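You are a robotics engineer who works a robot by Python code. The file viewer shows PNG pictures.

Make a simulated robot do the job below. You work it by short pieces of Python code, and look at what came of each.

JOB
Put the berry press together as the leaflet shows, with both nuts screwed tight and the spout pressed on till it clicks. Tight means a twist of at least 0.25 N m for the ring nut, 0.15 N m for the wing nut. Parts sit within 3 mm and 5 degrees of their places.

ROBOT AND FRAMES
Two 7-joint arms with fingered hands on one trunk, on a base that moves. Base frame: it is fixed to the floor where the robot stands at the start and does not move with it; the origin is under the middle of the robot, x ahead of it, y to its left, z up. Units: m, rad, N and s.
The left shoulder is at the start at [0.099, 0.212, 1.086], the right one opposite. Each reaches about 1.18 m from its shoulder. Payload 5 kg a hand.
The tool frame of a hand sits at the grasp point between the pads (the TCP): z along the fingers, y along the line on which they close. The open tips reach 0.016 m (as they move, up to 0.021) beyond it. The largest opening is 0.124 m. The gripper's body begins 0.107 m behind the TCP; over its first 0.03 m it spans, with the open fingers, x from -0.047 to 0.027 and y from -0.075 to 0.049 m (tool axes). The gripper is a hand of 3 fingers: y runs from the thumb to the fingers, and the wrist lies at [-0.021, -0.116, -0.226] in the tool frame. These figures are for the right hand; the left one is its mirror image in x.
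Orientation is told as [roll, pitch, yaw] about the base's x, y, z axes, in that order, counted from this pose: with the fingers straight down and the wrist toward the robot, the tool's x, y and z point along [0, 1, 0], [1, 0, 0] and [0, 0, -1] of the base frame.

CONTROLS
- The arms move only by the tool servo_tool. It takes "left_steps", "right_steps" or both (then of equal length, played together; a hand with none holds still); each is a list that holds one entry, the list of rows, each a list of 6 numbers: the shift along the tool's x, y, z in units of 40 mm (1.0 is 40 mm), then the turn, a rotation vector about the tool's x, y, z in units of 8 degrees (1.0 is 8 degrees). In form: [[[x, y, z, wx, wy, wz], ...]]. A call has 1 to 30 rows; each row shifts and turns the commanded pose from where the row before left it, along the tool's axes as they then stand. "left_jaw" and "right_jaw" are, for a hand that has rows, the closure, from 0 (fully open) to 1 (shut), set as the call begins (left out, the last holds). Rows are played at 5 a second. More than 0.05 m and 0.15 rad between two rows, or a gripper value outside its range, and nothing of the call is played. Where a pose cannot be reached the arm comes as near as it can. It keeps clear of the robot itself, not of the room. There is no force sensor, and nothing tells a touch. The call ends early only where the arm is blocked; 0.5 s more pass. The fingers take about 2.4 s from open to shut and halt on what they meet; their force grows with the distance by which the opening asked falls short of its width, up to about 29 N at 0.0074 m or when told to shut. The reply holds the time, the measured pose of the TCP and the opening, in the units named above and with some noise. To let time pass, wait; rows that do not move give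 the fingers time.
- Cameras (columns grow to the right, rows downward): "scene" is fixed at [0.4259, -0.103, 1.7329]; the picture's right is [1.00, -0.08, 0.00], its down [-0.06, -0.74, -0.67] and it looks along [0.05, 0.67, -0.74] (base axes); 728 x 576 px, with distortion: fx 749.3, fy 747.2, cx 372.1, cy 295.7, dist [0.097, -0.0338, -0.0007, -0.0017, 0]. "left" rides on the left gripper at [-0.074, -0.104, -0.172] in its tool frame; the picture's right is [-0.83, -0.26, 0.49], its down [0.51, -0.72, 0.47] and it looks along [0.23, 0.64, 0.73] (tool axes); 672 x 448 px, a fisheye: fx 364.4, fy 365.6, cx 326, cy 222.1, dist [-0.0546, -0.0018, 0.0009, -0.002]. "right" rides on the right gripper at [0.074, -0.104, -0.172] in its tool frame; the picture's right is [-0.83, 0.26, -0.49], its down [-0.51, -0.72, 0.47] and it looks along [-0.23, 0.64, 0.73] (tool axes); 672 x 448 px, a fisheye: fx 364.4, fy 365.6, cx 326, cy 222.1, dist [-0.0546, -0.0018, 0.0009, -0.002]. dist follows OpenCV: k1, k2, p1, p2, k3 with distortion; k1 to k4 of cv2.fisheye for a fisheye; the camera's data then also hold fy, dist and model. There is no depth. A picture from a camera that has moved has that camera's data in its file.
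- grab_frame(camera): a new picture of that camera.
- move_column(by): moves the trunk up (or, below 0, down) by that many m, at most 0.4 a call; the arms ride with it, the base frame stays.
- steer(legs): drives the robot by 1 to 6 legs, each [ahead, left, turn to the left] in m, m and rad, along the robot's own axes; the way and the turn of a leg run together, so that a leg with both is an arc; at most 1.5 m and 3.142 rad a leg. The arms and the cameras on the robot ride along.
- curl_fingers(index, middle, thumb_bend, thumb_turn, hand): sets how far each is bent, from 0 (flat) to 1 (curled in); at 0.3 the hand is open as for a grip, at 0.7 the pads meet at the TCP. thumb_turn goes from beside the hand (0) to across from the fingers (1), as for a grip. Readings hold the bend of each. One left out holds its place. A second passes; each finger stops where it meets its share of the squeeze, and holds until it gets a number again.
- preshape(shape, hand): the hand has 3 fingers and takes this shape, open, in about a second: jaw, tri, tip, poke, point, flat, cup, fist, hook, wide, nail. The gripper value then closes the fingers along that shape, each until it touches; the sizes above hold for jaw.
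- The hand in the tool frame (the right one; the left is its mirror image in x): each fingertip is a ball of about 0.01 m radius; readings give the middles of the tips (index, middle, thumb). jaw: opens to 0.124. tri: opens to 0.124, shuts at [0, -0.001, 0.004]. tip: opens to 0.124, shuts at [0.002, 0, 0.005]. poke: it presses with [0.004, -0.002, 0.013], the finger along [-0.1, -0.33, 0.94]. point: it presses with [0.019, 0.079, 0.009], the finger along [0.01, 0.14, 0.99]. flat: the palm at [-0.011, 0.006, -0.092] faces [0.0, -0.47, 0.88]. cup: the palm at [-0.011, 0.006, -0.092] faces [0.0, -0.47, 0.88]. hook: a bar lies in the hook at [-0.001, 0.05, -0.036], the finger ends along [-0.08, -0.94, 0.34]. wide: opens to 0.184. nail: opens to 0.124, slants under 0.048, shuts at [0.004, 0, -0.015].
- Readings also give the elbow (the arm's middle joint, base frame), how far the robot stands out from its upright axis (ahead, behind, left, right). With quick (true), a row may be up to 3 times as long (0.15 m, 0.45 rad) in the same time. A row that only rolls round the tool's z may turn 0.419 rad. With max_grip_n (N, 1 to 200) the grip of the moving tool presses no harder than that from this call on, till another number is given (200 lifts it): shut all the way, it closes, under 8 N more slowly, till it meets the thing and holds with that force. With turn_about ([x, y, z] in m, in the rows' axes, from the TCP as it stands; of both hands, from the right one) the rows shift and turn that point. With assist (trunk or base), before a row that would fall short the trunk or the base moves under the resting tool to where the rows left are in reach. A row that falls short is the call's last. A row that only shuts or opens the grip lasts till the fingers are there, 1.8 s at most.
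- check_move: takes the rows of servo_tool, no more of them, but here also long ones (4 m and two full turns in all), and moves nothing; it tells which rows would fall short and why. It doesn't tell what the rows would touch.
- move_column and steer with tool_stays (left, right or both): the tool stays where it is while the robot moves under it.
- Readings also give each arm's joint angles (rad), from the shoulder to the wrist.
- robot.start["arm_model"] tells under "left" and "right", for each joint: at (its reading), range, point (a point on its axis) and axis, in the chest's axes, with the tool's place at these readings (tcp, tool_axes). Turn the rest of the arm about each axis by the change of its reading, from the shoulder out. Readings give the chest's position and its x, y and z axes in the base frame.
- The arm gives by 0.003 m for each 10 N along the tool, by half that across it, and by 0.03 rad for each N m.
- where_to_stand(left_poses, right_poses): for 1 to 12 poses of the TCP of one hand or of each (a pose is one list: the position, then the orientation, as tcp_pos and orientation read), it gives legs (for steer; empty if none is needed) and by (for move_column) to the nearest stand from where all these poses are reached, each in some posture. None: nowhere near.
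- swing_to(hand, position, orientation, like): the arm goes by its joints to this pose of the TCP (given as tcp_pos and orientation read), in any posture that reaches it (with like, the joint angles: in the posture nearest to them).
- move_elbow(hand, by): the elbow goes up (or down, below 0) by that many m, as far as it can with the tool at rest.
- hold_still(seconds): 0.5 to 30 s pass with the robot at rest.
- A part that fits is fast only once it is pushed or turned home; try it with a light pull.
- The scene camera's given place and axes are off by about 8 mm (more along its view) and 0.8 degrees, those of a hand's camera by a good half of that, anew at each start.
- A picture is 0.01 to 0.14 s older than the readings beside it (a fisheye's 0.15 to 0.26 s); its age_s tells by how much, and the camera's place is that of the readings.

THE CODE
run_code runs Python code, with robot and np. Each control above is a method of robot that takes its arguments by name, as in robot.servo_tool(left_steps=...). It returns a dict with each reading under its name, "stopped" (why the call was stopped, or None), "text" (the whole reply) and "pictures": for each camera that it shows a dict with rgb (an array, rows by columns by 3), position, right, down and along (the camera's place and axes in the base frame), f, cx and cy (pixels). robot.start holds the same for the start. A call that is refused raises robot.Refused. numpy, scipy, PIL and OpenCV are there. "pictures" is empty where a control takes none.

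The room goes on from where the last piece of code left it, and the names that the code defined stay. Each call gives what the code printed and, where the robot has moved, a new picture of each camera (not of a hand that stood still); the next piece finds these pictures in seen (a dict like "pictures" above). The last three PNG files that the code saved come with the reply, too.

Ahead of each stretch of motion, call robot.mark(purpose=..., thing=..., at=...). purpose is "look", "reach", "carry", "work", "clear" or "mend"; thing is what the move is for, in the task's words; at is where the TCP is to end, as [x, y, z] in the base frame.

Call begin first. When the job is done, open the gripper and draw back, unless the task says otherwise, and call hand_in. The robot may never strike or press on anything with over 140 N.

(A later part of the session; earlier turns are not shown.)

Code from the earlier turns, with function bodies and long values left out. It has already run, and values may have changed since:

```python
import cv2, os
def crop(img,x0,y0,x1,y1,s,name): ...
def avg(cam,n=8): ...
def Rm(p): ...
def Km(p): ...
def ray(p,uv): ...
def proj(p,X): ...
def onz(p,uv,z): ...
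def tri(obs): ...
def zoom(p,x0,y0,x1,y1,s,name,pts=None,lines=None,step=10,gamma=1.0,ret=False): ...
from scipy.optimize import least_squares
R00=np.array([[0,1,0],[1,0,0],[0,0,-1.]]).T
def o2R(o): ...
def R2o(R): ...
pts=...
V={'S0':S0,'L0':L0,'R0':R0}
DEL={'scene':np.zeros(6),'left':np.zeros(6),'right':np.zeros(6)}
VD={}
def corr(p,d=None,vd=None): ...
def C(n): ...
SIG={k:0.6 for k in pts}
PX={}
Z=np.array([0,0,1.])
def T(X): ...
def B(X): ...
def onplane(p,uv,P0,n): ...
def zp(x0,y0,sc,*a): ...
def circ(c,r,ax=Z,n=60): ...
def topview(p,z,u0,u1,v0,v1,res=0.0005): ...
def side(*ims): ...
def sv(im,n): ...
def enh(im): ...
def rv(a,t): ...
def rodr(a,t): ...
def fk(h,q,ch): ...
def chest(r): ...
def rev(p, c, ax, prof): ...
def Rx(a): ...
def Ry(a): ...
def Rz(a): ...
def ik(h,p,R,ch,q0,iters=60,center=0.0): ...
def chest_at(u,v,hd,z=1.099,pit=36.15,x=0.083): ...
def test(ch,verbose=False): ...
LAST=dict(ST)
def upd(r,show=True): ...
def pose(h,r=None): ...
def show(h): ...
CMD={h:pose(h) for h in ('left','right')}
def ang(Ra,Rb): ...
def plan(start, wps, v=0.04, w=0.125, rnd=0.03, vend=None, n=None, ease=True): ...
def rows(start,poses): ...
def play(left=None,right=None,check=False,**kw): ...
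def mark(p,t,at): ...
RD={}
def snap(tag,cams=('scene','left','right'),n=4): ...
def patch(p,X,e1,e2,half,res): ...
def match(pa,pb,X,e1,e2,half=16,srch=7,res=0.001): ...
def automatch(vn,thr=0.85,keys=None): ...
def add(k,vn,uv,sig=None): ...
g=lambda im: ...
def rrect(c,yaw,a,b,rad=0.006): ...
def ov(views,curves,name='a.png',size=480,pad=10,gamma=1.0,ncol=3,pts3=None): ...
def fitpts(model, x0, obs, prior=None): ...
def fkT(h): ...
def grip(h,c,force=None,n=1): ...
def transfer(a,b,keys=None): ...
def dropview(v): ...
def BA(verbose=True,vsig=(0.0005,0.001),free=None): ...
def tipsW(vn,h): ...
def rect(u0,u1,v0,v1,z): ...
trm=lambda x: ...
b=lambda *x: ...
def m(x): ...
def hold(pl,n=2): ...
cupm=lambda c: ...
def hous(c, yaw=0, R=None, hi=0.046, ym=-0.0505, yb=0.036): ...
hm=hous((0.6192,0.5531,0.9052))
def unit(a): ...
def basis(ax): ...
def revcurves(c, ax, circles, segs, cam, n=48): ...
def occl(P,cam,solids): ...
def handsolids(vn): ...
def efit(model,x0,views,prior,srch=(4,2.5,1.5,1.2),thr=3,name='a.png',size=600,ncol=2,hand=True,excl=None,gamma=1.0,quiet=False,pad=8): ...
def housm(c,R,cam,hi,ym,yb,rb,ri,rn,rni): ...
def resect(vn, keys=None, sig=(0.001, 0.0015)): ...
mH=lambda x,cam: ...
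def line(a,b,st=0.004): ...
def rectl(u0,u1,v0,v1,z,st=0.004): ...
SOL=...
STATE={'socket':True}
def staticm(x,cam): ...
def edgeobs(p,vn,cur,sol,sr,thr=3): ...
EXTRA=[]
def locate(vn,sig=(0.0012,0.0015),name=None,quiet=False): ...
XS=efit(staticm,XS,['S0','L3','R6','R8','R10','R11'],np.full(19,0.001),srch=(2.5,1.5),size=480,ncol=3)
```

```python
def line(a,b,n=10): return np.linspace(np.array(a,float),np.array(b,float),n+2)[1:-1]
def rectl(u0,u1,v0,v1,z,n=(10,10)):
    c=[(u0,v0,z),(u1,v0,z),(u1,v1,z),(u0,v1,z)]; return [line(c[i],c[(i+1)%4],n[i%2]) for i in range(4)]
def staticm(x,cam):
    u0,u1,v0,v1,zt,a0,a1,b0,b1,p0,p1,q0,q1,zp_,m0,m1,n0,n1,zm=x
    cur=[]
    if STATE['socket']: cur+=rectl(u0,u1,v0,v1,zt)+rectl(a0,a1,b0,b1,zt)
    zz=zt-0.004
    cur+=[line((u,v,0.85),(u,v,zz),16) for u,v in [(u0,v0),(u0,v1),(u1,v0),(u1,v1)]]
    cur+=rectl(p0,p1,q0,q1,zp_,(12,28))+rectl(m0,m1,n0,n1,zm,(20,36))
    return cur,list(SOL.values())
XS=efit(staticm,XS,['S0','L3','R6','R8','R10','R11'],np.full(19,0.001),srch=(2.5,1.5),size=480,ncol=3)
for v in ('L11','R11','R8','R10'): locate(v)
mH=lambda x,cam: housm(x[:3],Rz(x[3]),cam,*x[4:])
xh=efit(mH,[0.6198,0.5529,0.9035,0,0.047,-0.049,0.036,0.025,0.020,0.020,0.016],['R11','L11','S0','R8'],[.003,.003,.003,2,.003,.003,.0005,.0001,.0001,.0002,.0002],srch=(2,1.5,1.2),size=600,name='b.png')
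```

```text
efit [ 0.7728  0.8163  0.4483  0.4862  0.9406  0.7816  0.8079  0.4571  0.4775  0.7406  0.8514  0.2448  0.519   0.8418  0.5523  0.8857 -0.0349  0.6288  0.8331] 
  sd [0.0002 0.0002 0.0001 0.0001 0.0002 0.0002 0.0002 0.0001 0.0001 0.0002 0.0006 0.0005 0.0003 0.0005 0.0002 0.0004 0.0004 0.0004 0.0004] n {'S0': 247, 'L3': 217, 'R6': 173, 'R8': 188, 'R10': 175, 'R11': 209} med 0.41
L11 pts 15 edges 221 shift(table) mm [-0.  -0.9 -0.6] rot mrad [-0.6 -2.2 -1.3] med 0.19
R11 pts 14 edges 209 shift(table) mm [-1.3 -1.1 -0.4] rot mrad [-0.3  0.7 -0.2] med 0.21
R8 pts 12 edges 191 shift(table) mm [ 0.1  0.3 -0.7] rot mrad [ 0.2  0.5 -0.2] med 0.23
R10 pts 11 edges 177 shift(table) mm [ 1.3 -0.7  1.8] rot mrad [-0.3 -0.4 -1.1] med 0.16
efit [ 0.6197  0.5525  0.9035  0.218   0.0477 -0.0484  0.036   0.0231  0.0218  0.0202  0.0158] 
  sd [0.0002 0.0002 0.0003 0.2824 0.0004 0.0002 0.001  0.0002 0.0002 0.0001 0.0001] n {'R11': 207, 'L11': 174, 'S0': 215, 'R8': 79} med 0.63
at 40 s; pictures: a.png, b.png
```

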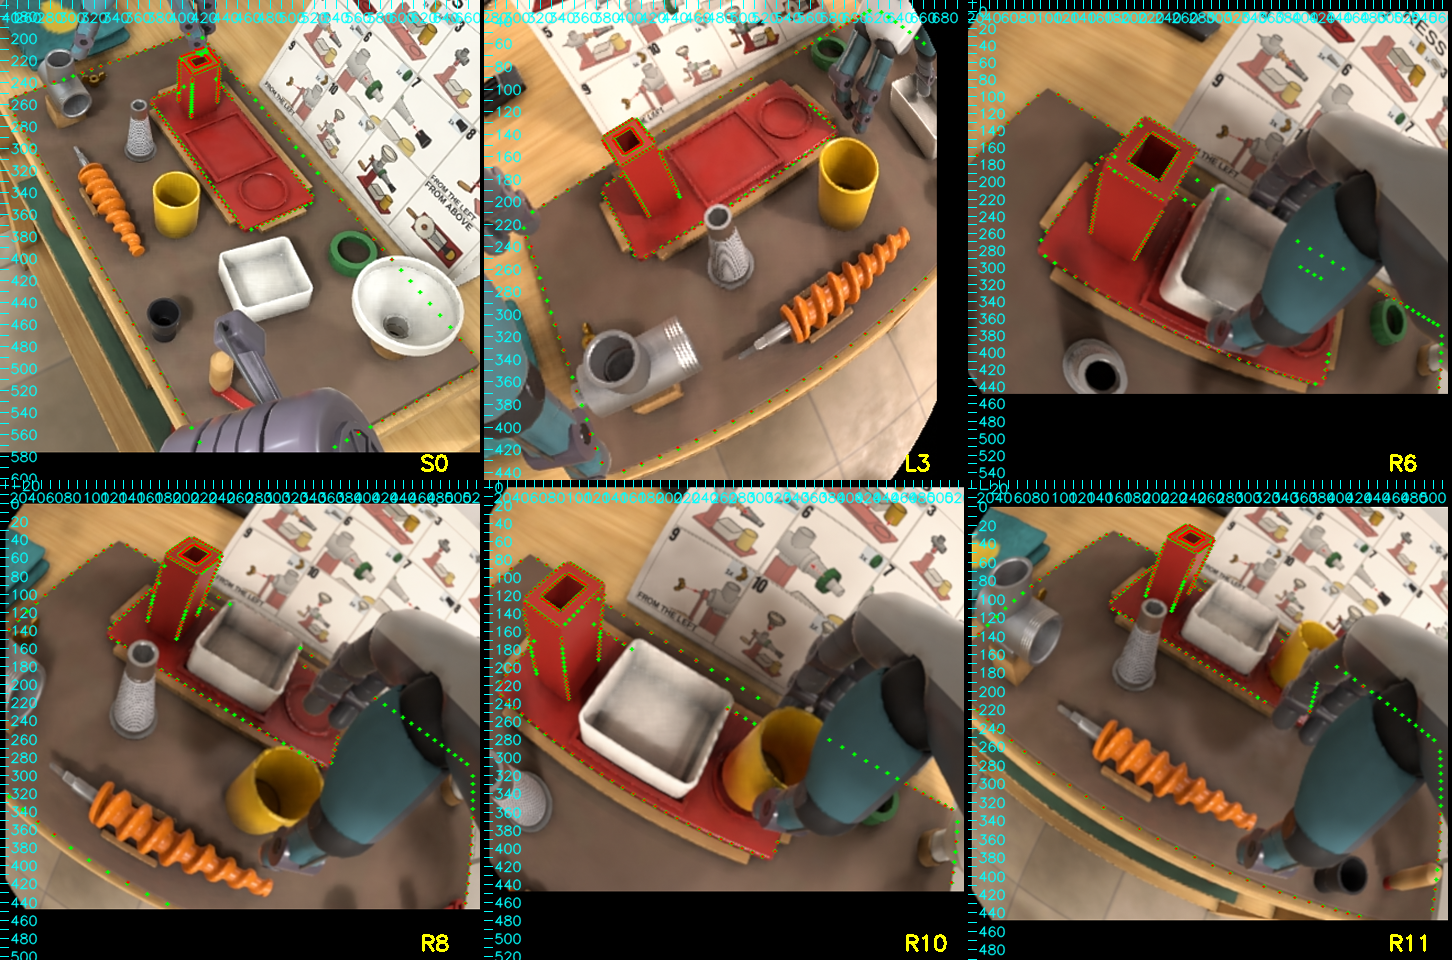

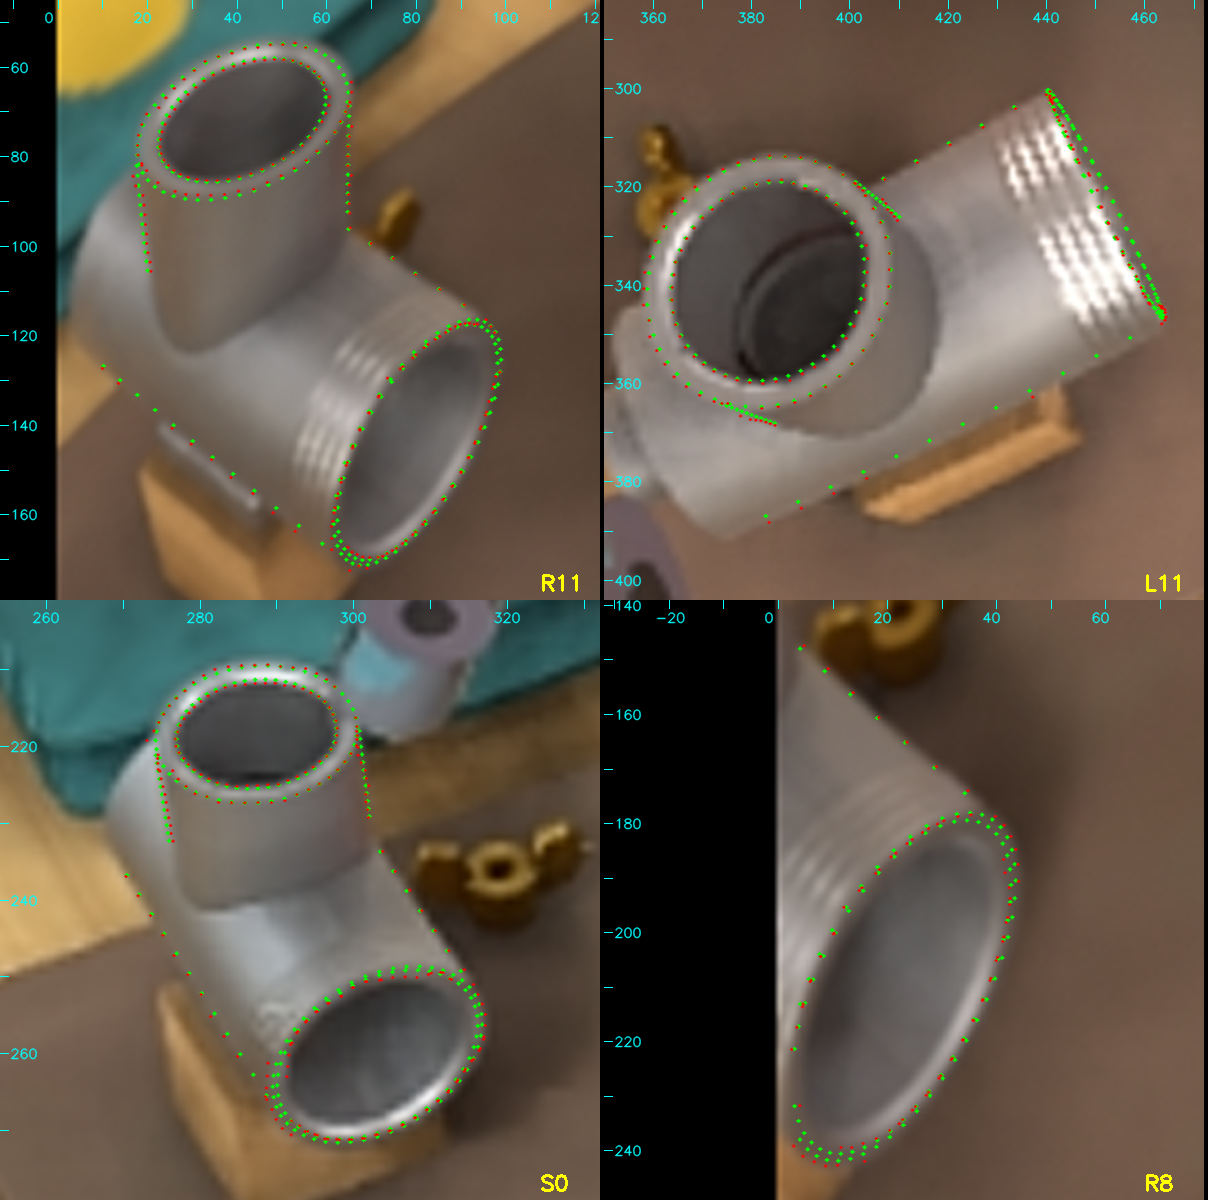

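```python
def rob(r,c=1.5): return np.sign(r)*c*np.sqrt(np.log1p((r/c)**2))
HM={'right':np.array([(672,205),(600,180),(520,140),(470,118),(430,113),(405,135),(400,175),(425,198),(375,245),(345,315),(335,350),(370,392),(420,370),(490,300),(505,340),(560,392),(590,412),(600,448),(672,448)]),
    'left':np.array([(0,222),(60,185),(140,150),(200,124),(235,128),(250,150),(247,190),(215,220),(270,262),(305,320),(326,365),(300,408),(255,408),(200,372),(160,330),(120,385),(60,410),(50,448),(0,448)])}
def hmask(vn,uv):
    if V[vn]['cam']=='scene': return np.ones(len(uv),bool)
    m=np.zeros((448,672),np.uint8); cv2.fillPoly(m,[HM[V[vn]['cam']].astype(np.int32)],1)
    q=np.clip(np.nan_to_num(uv).round().astype(int),0,[671,447]); return m[q[:,1],q[:,0]]==0
def edges(p,vn,cur,sol,sr,thr=3,excl=(),hand=True):
    if '_G' not in V[vn]:
        im=cv2.GaussianBlur(V[vn]['rgb'].astype(np.float32),(0,0),0.6); V[vn]['_G']=(cv2.Scharr(im,-1,1,0)/32,cv2.Scharr(im,-1,0,1)/32)
    G=V[vn]['_G']; P=np.vstack(cur); uv=proj(p,B(P)); tg=[];i=0
    for c in cur: tg.append(np.gradient(uv[i:i+len(c)],axis=0)); i+=len(c)
    tg=np.vstack(tg); tg/=np.linalg.norm(tg,axis=1,keepdims=True)+1e-9; n=np.c_[-tg[:,1],tg[:,0]]; H_,W_=V[vn]['rgb'].shape[:2]
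    ok=~occl(P,T(p['position']),sol+(handsolids(vn) if hand else []))&(uv[:,0]>3)&(uv[:,1]>3)&(uv[:,0]<W_-4)&(uv[:,1]<H_-4)&hmask(vn,uv)
    for bx in excl: ok&=~((uv[:,0]>bx[0])&(uv[:,1]>bx[1])&(uv[:,0]<bx[2])&(uv[:,1]<bx[3]))
    o=np.arange(-sr,sr+1e-6,0.1); S=(uv[:,None]+n[:,None]*o[None,:,None]).astype(np.float32)
    g=cv2.remap(G[0],S[...,0],S[...,1],cv2.INTER_CUBIC)*n[:,0,None,None]+cv2.remap(G[1],S[...,0],S[...,1],cv2.INTER_CUBIC)*n[:,1,None,None]
    g=np.sqrt((g**2).mean(2)); pk=np.zeros_like(g); pk[:,1:-1]=np.where((g[:,1:-1]>=g[:,:-2])&(g[:,1:-1]>=g[:,2:]),g[:,1:-1],0)
    j=(pk*np.exp(-0.5*(o/sr)**2)).argmax(1); st=pk[np.arange(len(j)),j]; vis=ok.copy(); ok&=st>thr
    return ok,(uv+n*o[j][:,None])[ok],n[ok],np.clip(st[ok]/12,0.3,1),vis
def edgeobs(p,vn,cur,sol,sr,thr=3):
    ok,E,n,w,vis=edges(p,vn,cur,sol,sr,thr); return np.vstack(cur)[ok],E,n,w
def efit(model,x0,views,prior,srch=(4,2.5,1.5,1.2),thr=3,name='a.png',size=600,ncol=2,hand=True,excl=None,gamma=1.0,quiet=False,pad=8,show=None,xi=None):
    x0=np.array(x0,float); x=x0.copy() if xi is None else np.array(xi,float); prior=np.array(prior,float); fr=prior>0; allv=list(dict.fromkeys(list(views)+list(show or []))); Cs={v:C(v) for v in allv}
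    cams={v:T(Cs[v]['position']) for v in allv}
    def mk(z): y=x0.copy(); y[fr]+=z*prior[fr]; return y
    for sr in srch:
        data={v:edges(Cs[v],v,*model(x,cams[v]),sr,thr,(excl or {}).get(v,()),hand) for v in allv}
        def f(z):
            y=mk(z); r=[]
            for v in views:
                ok,E,n,w,_=data[v]; P=np.vstack(model(y,cams[v])[0])[ok]
                if len(P): r.append(rob(((proj(Cs[v],B(P))-E)*n).sum(1)/0.5,max(1.2,sr))*w*0.5)
            return np.concatenate(r+[z])
        s=least_squares(f,(x-x0)[fr]/prior[fr],max_nfev=15); x=mk(s.x)
    sd=np.sqrt(np.diag(np.linalg.pinv(s.jac.T@s.jac)))*prior[fr]
    if not quiet: print('efit',x.round(4),'\n  sd',sd.round(4),'n',{v:int(data[v][0].sum()) for v in views},'med',np.median(np.abs(s.fun)).round(2))
    if name:
        ims=[]
        for v in (show or views):
            cur=model(x,cams[v])[0]; al=proj(Cs[v],B(np.vstack(cur))); vis=data[v][4]
            if vis.sum()<3: continue
            lo=al[vis].min(0)-pad; hi=al[vis].max(0)+pad; c=((lo+hi)/2).astype(int); hw=int(np.ceil(max(hi-lo)/2)); sc=size/(2*hw)
            im=zoom(V[v],c[0]-hw,c[1]-hw,c[0]+hw,c[1]+hw,sc,0,ret=True,gamma=gamma); im=np.pad(im,((0,size-im.shape[0]),(0,size-im.shape[1]),(0,0)))
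            for u in al[vis]: cv2.circle(im,tuple(((u-c+hw)*sc*16).round().astype(int)),24,(0,255,0),-1,cv2.LINE_AA,4)
            for u in data[v][1]: cv2.circle(im,tuple(((u-c+hw)*sc*16).round().astype(int)),14,(255,0,0),-1,cv2.LINE_AA,4)
            cv2.putText(im,v,(size-60,size-10),0,0.7,(255,255,0),2); ims.append(im)
        while len(ims)>ncol and len(ims)%ncol: ims.append(np.zeros_like(ims[0]))
        sv(np.vstack([side(*ims[i:i+ncol]) for i in range(0,len(ims),ncol)]),name)
    return x
def look(tag,cams=('scene','left','right')):
    snap(tag,cams)
    for c in cams:
        if c!='scene': locate(c[0].upper()+tag)
mark('reach','housing',(0.6228,0.551,0.939))
play(left=hold(plan(CMD['left'],[((0.6222,0.551,0.99),R00),((0.6222,0.551,0.939),R00)],v=0.02)),left_jaw=0.4)
look('12')
xh=efit(mH,[0.6197,0.5527,0.9035,0,0.0475,-0.0484,0.036,0.024,0.0195,0.020,0.016],['R12','L12','S12'],[.003,.003,.003,2,0,0,0,0,0,0,0],srch=(3,1.5,1.2),size=480,ncol=3)
```

```text
left t= 42.1 p [0.6228 0.5516 0.9392] rpy [-0.23  0.06  0.26] w 0.0741 q [ 0.82  1.02 -0.39  2.24  0.72 -1.45  0.77] elb [0.2  0.86 1.03]
   err mm [0.6 0.6 0.2] deg [-0.23  0.06  0.26]
L12 pts 4 edges 192 shift(table) mm [-0.9  0.9 -0.8] rot mrad [-1.6 -1.9 -0.6] med 0.22
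R12 pts 13 edges 205 shift(table) mm [-0.9 -0.6  0.6] rot mrad [-0.   0.7 -0.1] med 0.2
efit [ 0.6196  0.5524  0.904  -1.4157  0.0475 -0.0484  0.036   0.024   0.0195  0.02    0.016 ] 
  sd [0.0001 0.0001 0.0002 0.2678] n {'R12': 166, 'L12': 143, 'S12': 187} med 0.29
at 42 s; pictures: scene, left, a.png
```

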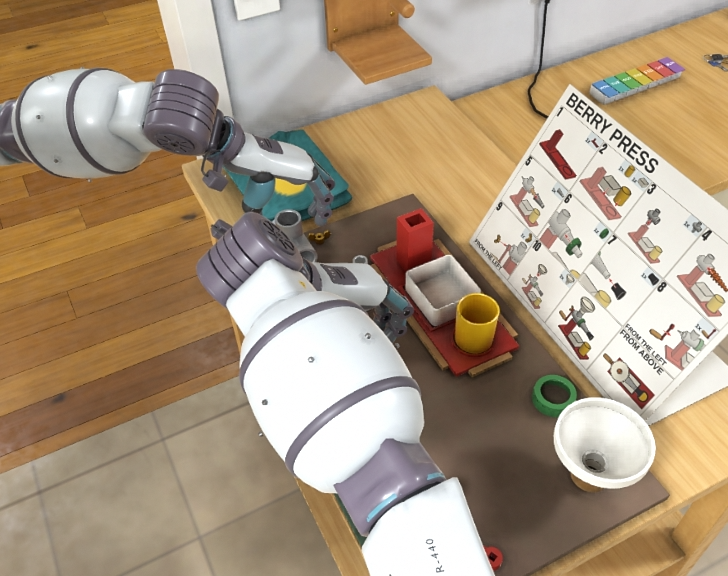

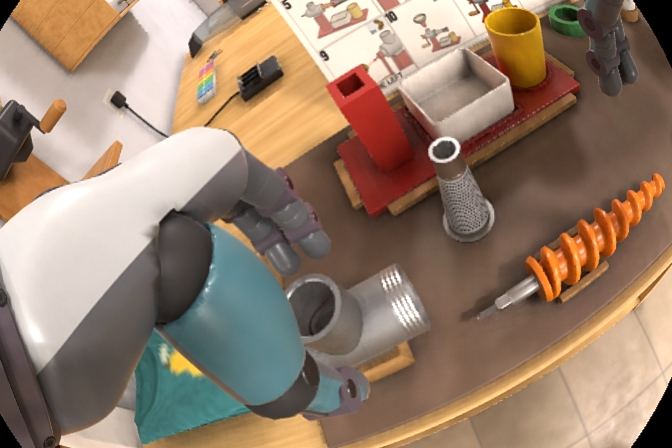

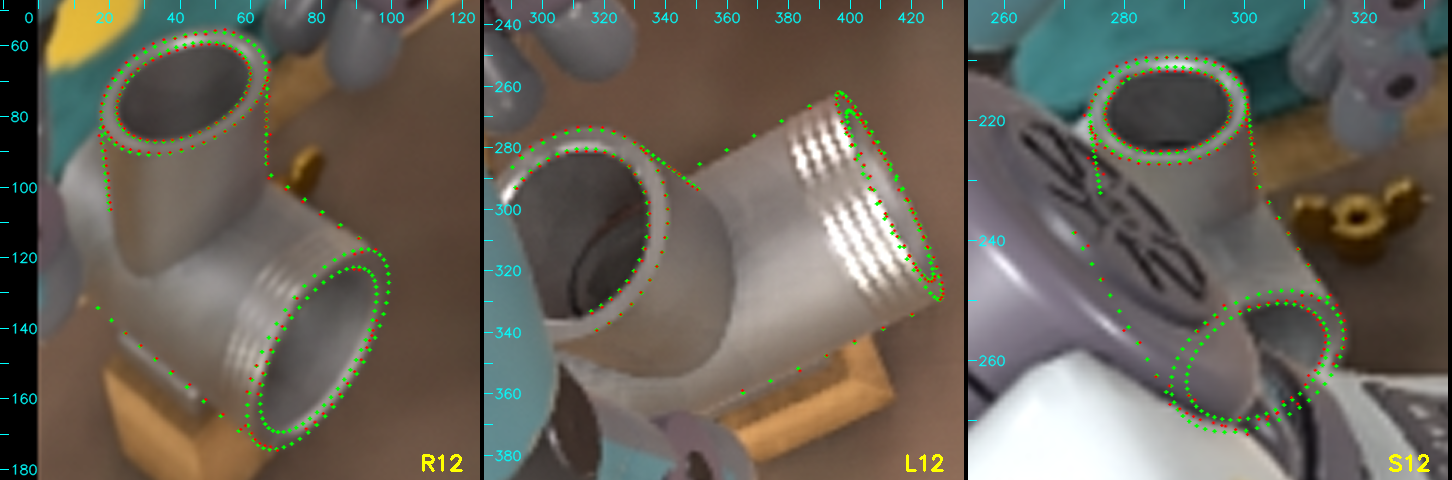

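```python
grip('left',1.0,22)
mark('carry','housing',(0.7978,0.4655,1.056))
play(left=hold(plan(CMD['left'],[((0.6222,0.551,0.985),R00),((0.632,0.548,1.07),R00),((0.7975,0.4655,1.075),R00),((0.7975,0.4655,1.056),R00)],v=[0.012,0.035,0.04,0.02],rnd=0.015)))
look('13')
print(LAST['left_fingertips'])
def Rxyz(a,b,c): return Rz(c)@Ry(b)@Rx(a)
mH=lambda x,cam: housm(x[:3],Rxyz(*x[3:6]),cam,0.0475,-0.0484,0.036,0.024,0.0195,0.020,0.016)
xh=efit(mH,[0.7947,0.467,1.0205,0,0,0],['L13','S13','R13'],[.003,.003,.003,2,2,2],size=480,ncol=3)
```

```text
left t= 44.2 p [0.6229 0.5513 0.9394] rpy [-0.23  0.06  0.26] w 0.0305 q [ 0.82  1.02 -0.39  2.24  0.72 -1.45  0.77] elb [0.2  0.86 1.03]
   err mm [0.7 0.3 0.4] deg [-0.23  0.06  0.26]
   tips [[-0.0096, 0.0222, 0.0052], [0.0142, 0.0221, 0.005], [-0.0001, -0.0307, 0.0042]] bend [0.62, 0.62, 0.58, 1.0] fk err [ 1.7 -0.1  0.2]
left t= 47.7 p [0.7982 0.4647 1.0545] rpy [0.06 0.11 0.09] w 0.0271 q [ 1.36  0.66 -0.62  1.83  0.7  -1.66  0.65] elb [0.4  0.74 1.05]
   err mm [ 0.7 -0.8 -1.5] deg [0.06 0.11 0.09]
L13 pts 30 edges 155 shift(table) mm [ 0.2 -1.1 -1.7] rot mrad [ 2.5 -2.8 -0.5] med 0.25
R13 pts 13 edges 208 shift(table) mm [-0.5 -0.9  0.2] rot mrad [-0.3  0.8 -0.1] med 0.22
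[[-0.0087, 0.0222, 0.0059], [0.0145, 0.0207, 0.0056], [-0.001, -0.029, 0.0025]]
efit [ 0.7932  0.4664  1.018  -1.6383  2.1518  0.2521] 
  sd [0.0004 0.0002 0.0004 0.3038 0.5225 0.3972] n {'L13': 81, 'S13': 129, 'R13': 27} med 0.31
at 48 s; pictures: scene, left, a.png
```

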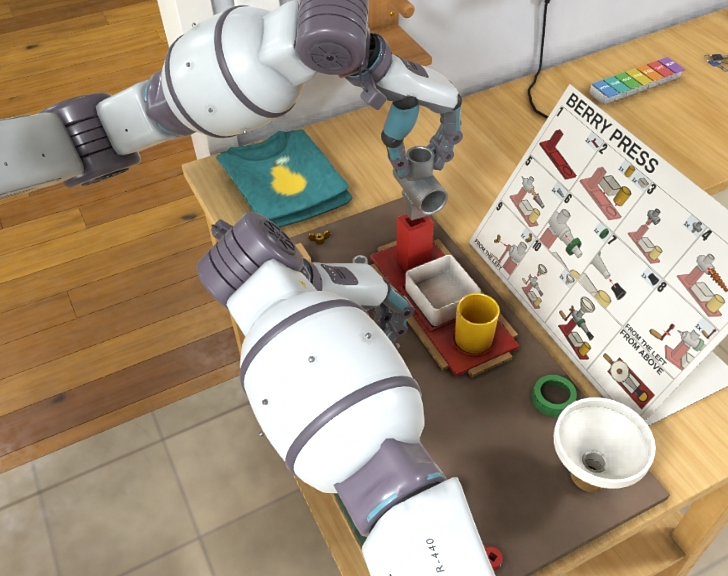

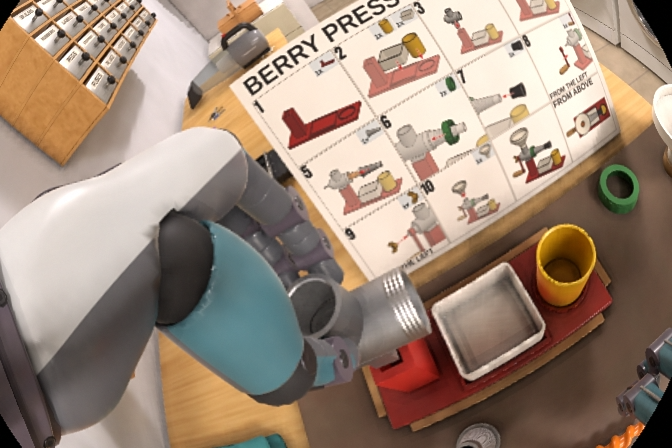

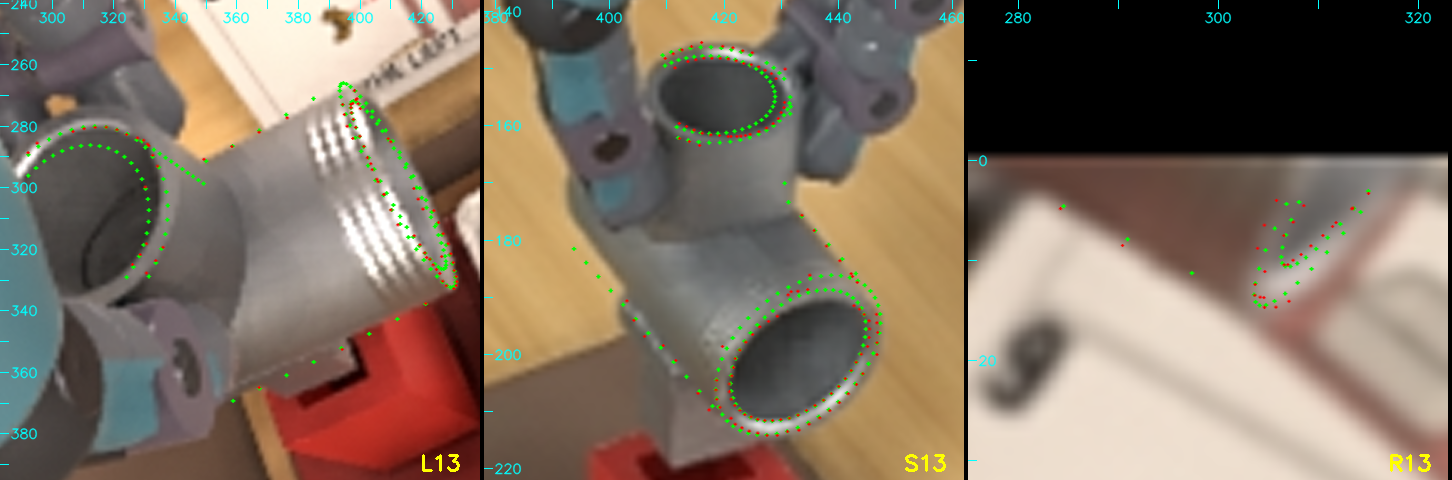

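```python
su,sv_=(XS[5]+XS[6])/2,(XS[7]+XS[8])/2; print(su,sv_)
def ten(c,R,h0=-0.07,h1=-0.03,a=0.0125,b=0.0095):
    cur=rectl(-a,a,-b,b,h0,(8,8))+[line((i*a,j*b,h0),(i*a,j*b,h1),10) for i in(-1,1) for j in (-1,1)]
    return [np.array(c)+k@R.T for k in cur]
cv=[rect(su-.0125,su+.0125,sv_-.0095,sv_+.0095,0.952),rect(XS[5],XS[6],XS[7],XS[8],XS[4])]+[line((su+i*.0125,sv_+j*.0095,0.952),(su+i*.0125,sv_+j*.0095,0.99)) for i in(-1,1) for j in (-1,1)]
ov(['S13','L13','R13'],cv,size=480,pad=10,gamma=0.7)
sv(side(zoom(V['S13'],390,180,450,240,8,0,ret=True,gamma=0.7),zoom(V['L13'],350,320,430,400,6,0,ret=True,gamma=0.7),zoom(V['R13'],220,0,300,80,6,0,ret=True,gamma=0.7)),'b.png')
```

```text
0.7947261273712327 0.46728991337883274
at 48 s; pictures: a.png, b.png
```

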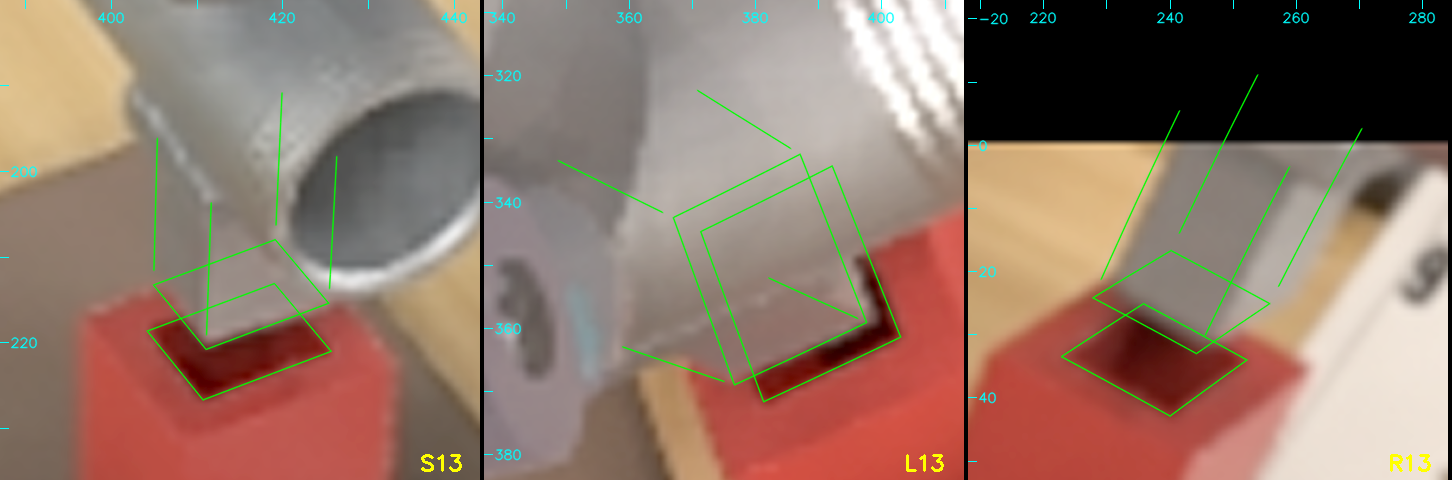

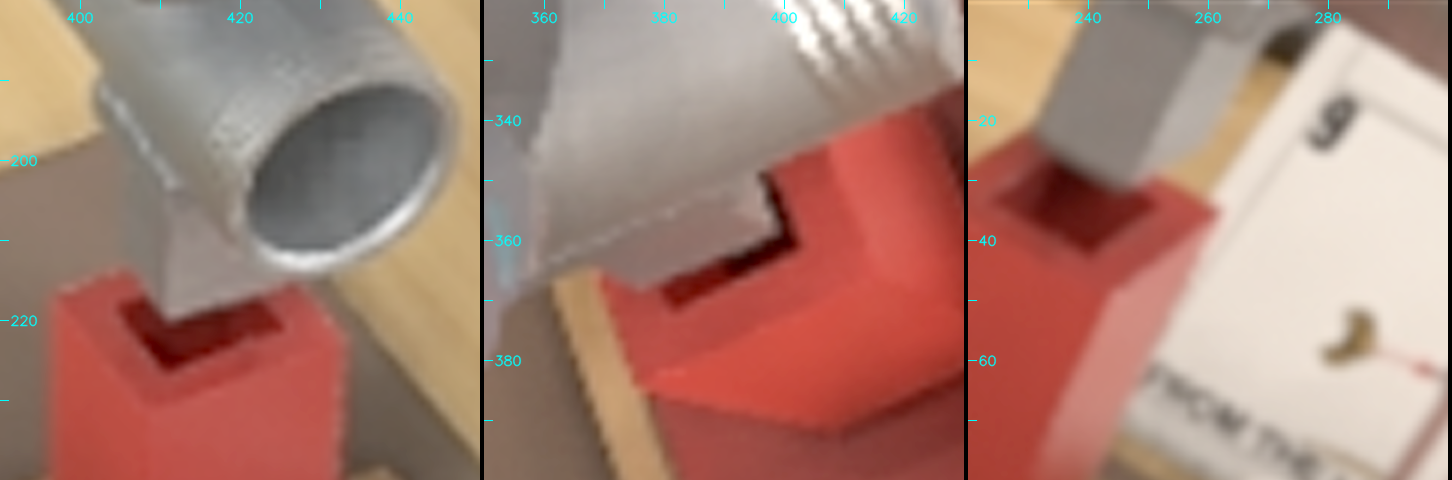

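```python
def triT(*obs):
    X,e=tri([(C(v),u) for v,u in obs]); print(T(X).round(4),e); return T(X)
triT(('S13',(411,220)),('L13',(398,359.3)),('R13',(246.2,32)))
triT(('S13',(406,213.7)),('L13',(376,368)),('R13',(231.7,25)))
def mHT(x,cam):
    R=Rxyz(*x[3:6]); cur,sol=housm(x[:3],R,cam,0.0475,-0.0484,0.036,0.024,0.0195,0.020,0.016)
    t=ten(x[:3],R,x[6],-0.035,x[7],x[8])
    return cur+[t[0],t[3],t[4],t[5],t[6]],sol
xh=efit(mHT,[0.7945,0.4665,1.0205,0,0,0,-0.066,0.0125,0.0095],['L13','S13','R13'],[.003,.003,.003,2,2,2,.004,.001,.001],size=480,ncol=3,srch=(2.5,1.5,1.2),hand=False,excl={'L13':[(290,325,362,400)],'S13':[(390,140,408,180)]})
Rh=Rxyz(*xh[3:6]); print('tenon foot',(xh[:3]+Rh@[0,0,xh[6]]).round(4))
```

```text
[0.7812 0.4564 0.9547] [array([-0.1,  0.1]), array([ 0.4, -0.5]), array([-0.3, -0.4])]
[0.7831 0.4747 0.9527] [array([ 0. , -0.2]), array([ 2.1, -1.2]), array([-1.6, -0.8])]
efit [ 0.7952  0.4667  1.0175 -1.2757  2.011  -1.1125 -0.0633  0.0117  0.0097] 
  sd [0.0003 0.0001 0.0004 0.2271 0.4623 0.3655 0.0006 0.0007 0.0002] n {'L13': 103, 'S13': 189, 'R13': 57} med 0.28
tenon foot [0.793  0.4653 0.9543]
at 48 s; pictures: a.png
```

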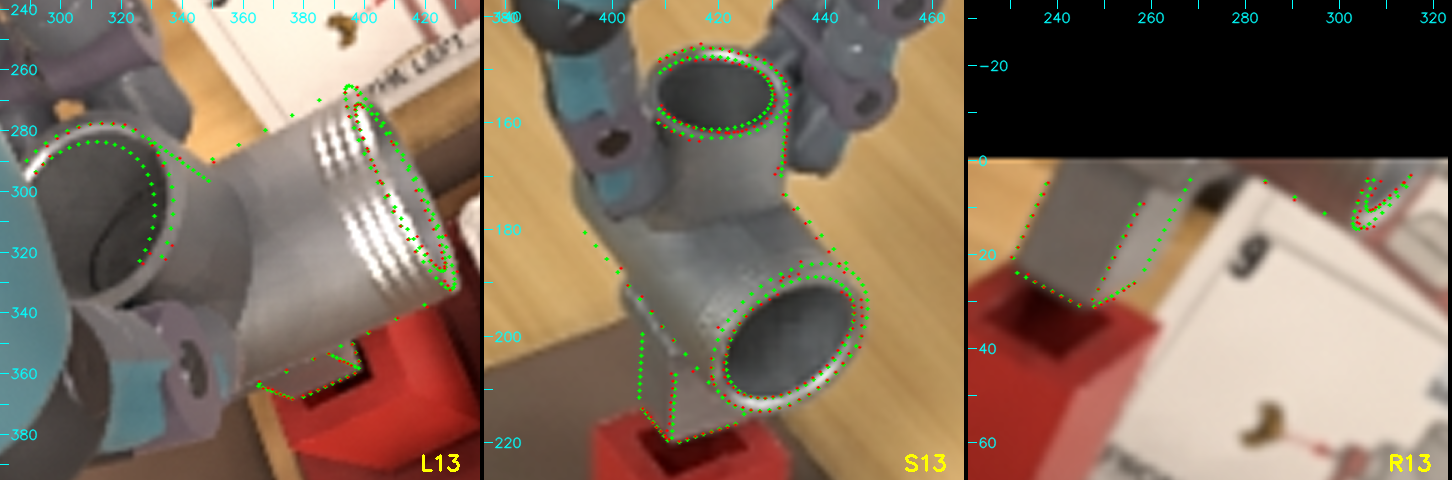

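```python
def retarget(h,pn,Rn,pt,Rt_):
    # new commanded pose that takes a held thing from pose (pn,Rn) to (pt,Rt_)
    dR=Rt_@Rn.T; p,R=CMD[h]; return (np.array(pt)+dR@(p-np.array(pn)),dR@R)
tg=retarget('left',(0.7933,0.4656,0.9543),Rxyz(-1.2,1.5,-0.8),(su,sv_,0.9435),np.eye(3))
play(left=hold(plan(CMD['left'],[tg],v=0.005)))
look('14')
xh=efit(mHT,[su,sv_,1.007,0,0,0,-0.0633,0.012,0.0095],['L14','S14','R14'],[.003,.003,.003,2,2,2,0,0,0],size=480,ncol=3,srch=(2.5,1.5,1.2),hand=False,excl={'L14':[(290,325,362,400)],'S14':[(390,140,408,186)]})
Rh=Rxyz(*xh[3:6]); print('tenon foot',(xh[:3]+Rh@[0,0,xh[6]]).round(4))
sv(side(zoom(V['S14'],390,180,450,240,8,0,ret=True,gamma=0.7),zoom(V['L14'],350,320,430,400,6,0,ret=True,gamma=0.7),zoom(V['R14'],220,0,300,80,6,0,ret=True,gamma=0.7)),'b.png')
```

```text
left t= 49.0 p [0.7967 0.465  1.0448] rpy [ 1.26 -1.15  0.61] w 0.0265 q [ 1.34  0.67 -0.63  1.85  0.66 -1.64  0.66] elb [0.39 0.74 1.05]
   err mm [ 0.4 -0.2 -0.5] deg [ 0.08  0.37 -0.16]
L14 pts 29 edges 160 shift(table) mm [-2.5  0.8 -4. ] rot mrad [ 6.9 -4.5 -0.5] med 0.28
R14 pts 13 edges 194 shift(table) mm [-0.6 -0.6  0.3] rot mrad [-0.1  0.9 -0.2] med 0.21
efit [ 0.7942  0.4671  1.0077  1.0624  0.4824 -2.376  -0.0633  0.012   0.0095] 
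  sd [0.0002 0.0001 0.0003 0.1573 0.186  0.2707] n {'L14': 146, 'S14': 193, 'R14': 76} med 0.31
tenon foot [0.7937 0.4683 0.9444]
at 49 s; pictures: scene, left, a.png, b.png
```

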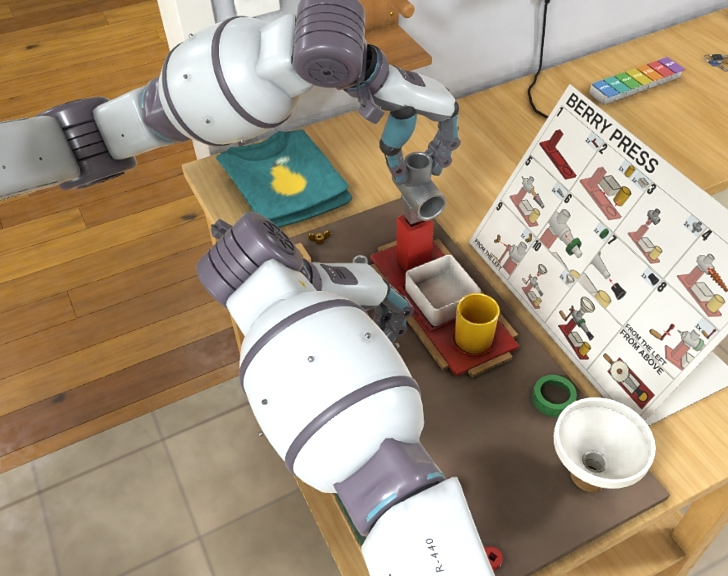

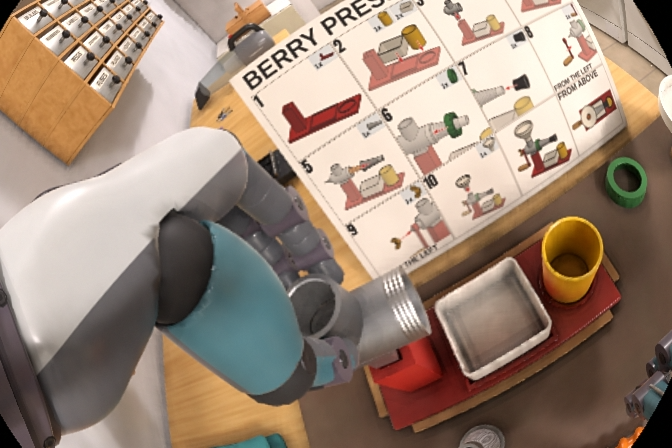

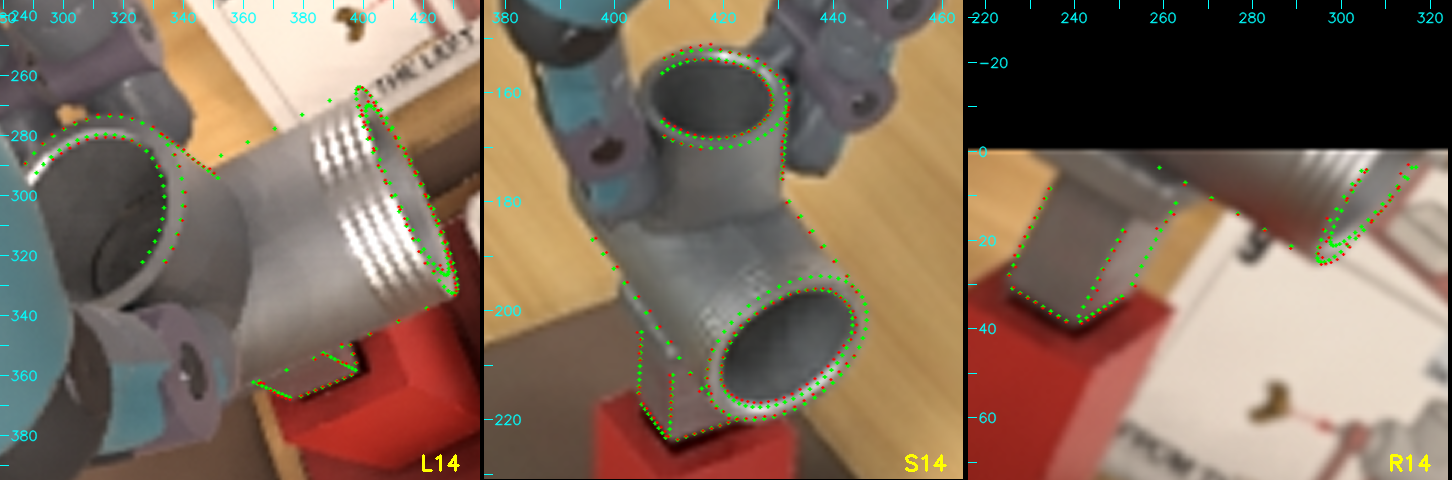

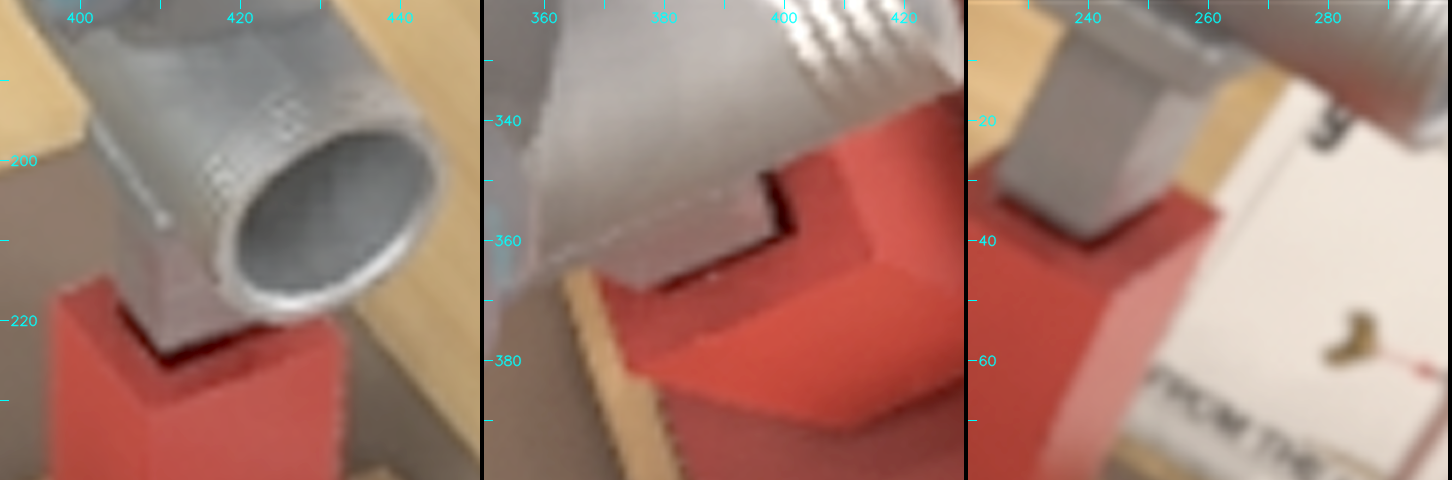

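```python
STATE['socket']=False
tg=retarget('left',(0.7940,0.4680,0.9444),Rxyz(0.5,0.3,-0.6),(su,sv_,0.9425),np.eye(3))
tg2=(tg[0]-[0,0,0.014],tg[1])
play(left=hold(plan(CMD['left'],[tg,tg2],v=[0.002,0.004],rnd=0),1))
look('15'); print(LAST['left_fingertips'])
sv(side(zoom(V['S15'],390,180,450,240,8,0,ret=True,gamma=0.7),zoom(V['L15'],350,320,430,400,6,0,ret=True,gamma=0.7),zoom(V['R15'],220,0,300,80,6,0,ret=True,gamma=0.7)),'b.png')
```

```text
left t= 50.8 p [0.7973 0.4653 1.0293] rpy [ 0.63 -1.66  1.35] w 0.0265 q [ 1.31  0.67 -0.63  1.86  0.64 -1.62  0.68] elb [0.38 0.74 1.04]
   err mm [ 0.8 -0.  -0.1] deg [-0.05  0.14 -0.04]
L15 pts 28 edges 115 shift(table) mm [-0.   1.2 -1.3] rot mrad [ 2.6 -2.1 -0.8] med 0.22
R15 pts 13 edges 135 shift(table) mm [-1.  -0.6  0.6] rot mrad [ 0.1  0.8 -0.3] med 0.16
[[-0.0087, 0.0222, 0.0059], [0.0145, 0.0207, 0.0056], [-0.001, -0.029, 0.0025]]
at 51 s; pictures: scene, left, b.png
```

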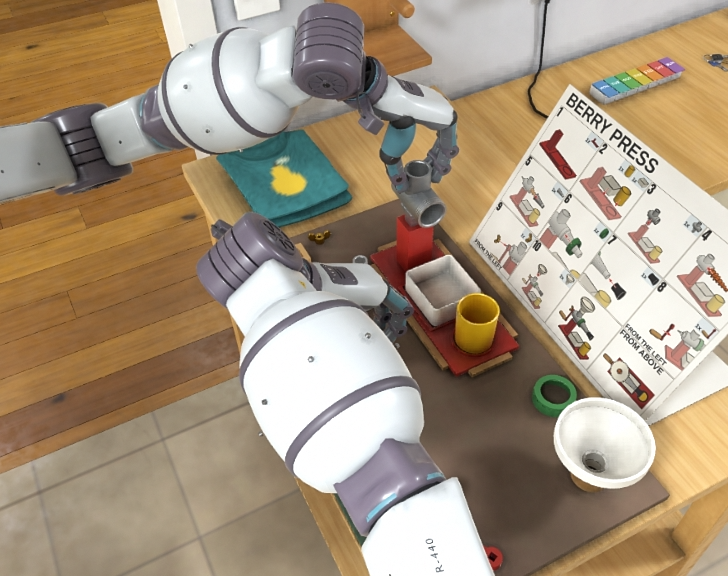

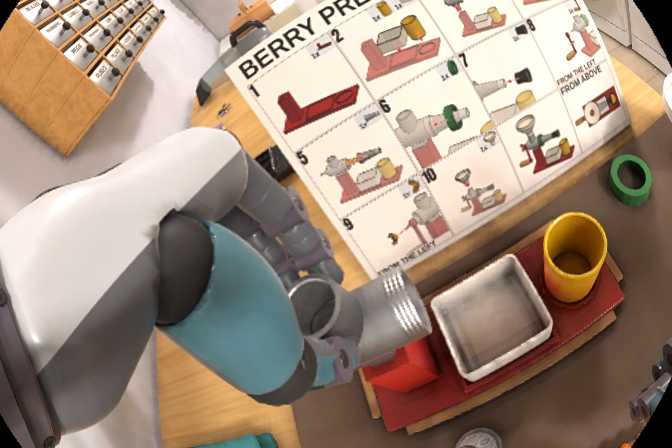

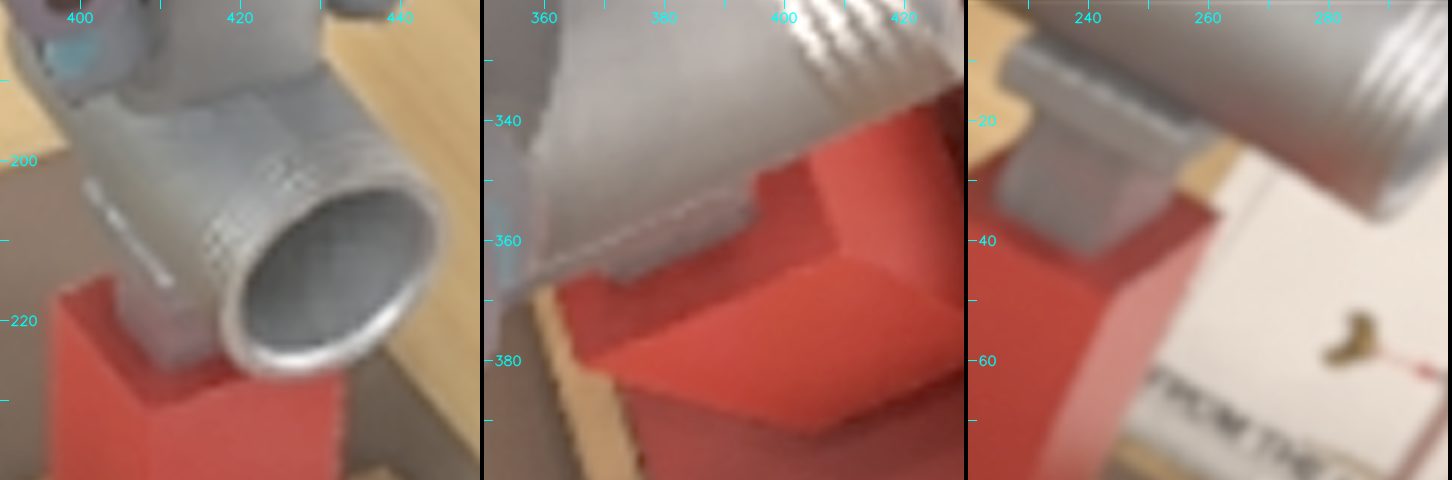

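```python
mark('work','housing',CMD['left'][0]-[0,0,0.025])
play(left=hold(plan(CMD['left'],[(CMD['left'][0]-[0,0,0.025],CMD['left'][1])],v=0.006)))
look('16'); print(LAST['left_fingertips'])
xh=efit(mH,[su,sv_,0.9685,0,0,0],['L16','S16','R16'],[.003,.003,.003,2,2,2],size=480,ncol=3,srch=(2.5,1.5,1.2),hand=True)
sv(side(zoom(V['S16'],390,180,450,240,8,0,ret=True,gamma=0.7),zoom(V['L16'],350,320,430,400,6,0,ret=True,gamma=0.7),zoom(V['R16'],220,0,300,80,6,0,ret=True,gamma=0.7)),'b.png')
```

```text
left t= 52.5 p [0.7978 0.4659 1.0092] rpy [ 0.69 -1.72  1.47] w 0.0271 q [ 1.28  0.67 -0.63  1.85  0.61 -1.58  0.68] elb [0.38 0.74 1.03]
   err mm [1.3 0.6 4.8] deg [0.01 0.09 0.08]
L16 pts 25 edges 110 shift(table) mm [-1.7  2.3 -2.3] rot mrad [ 6.4 -1.6  0.1] med 0.32
R16 pts 12 edges 136 shift(table) mm [-0.9 -0.5  0.6] rot mrad [ 0.   0.9 -0.4] med 0.17
[[-0.008, 0.0204, 0.0046], [0.016, 0.0212, 0.005], [0.0002, -0.0294, 0.0029]]
efit [ 0.7937  0.4673  0.9722 -0.1611  1.0828 -0.1638] 
  sd [0.0003 0.0001 0.0004 0.2052 0.3822 0.3063] n {'L16': 115, 'S16': 140, 'R16': 81} med 0.24
at 53 s; pictures: scene, left, a.png, b.png
```

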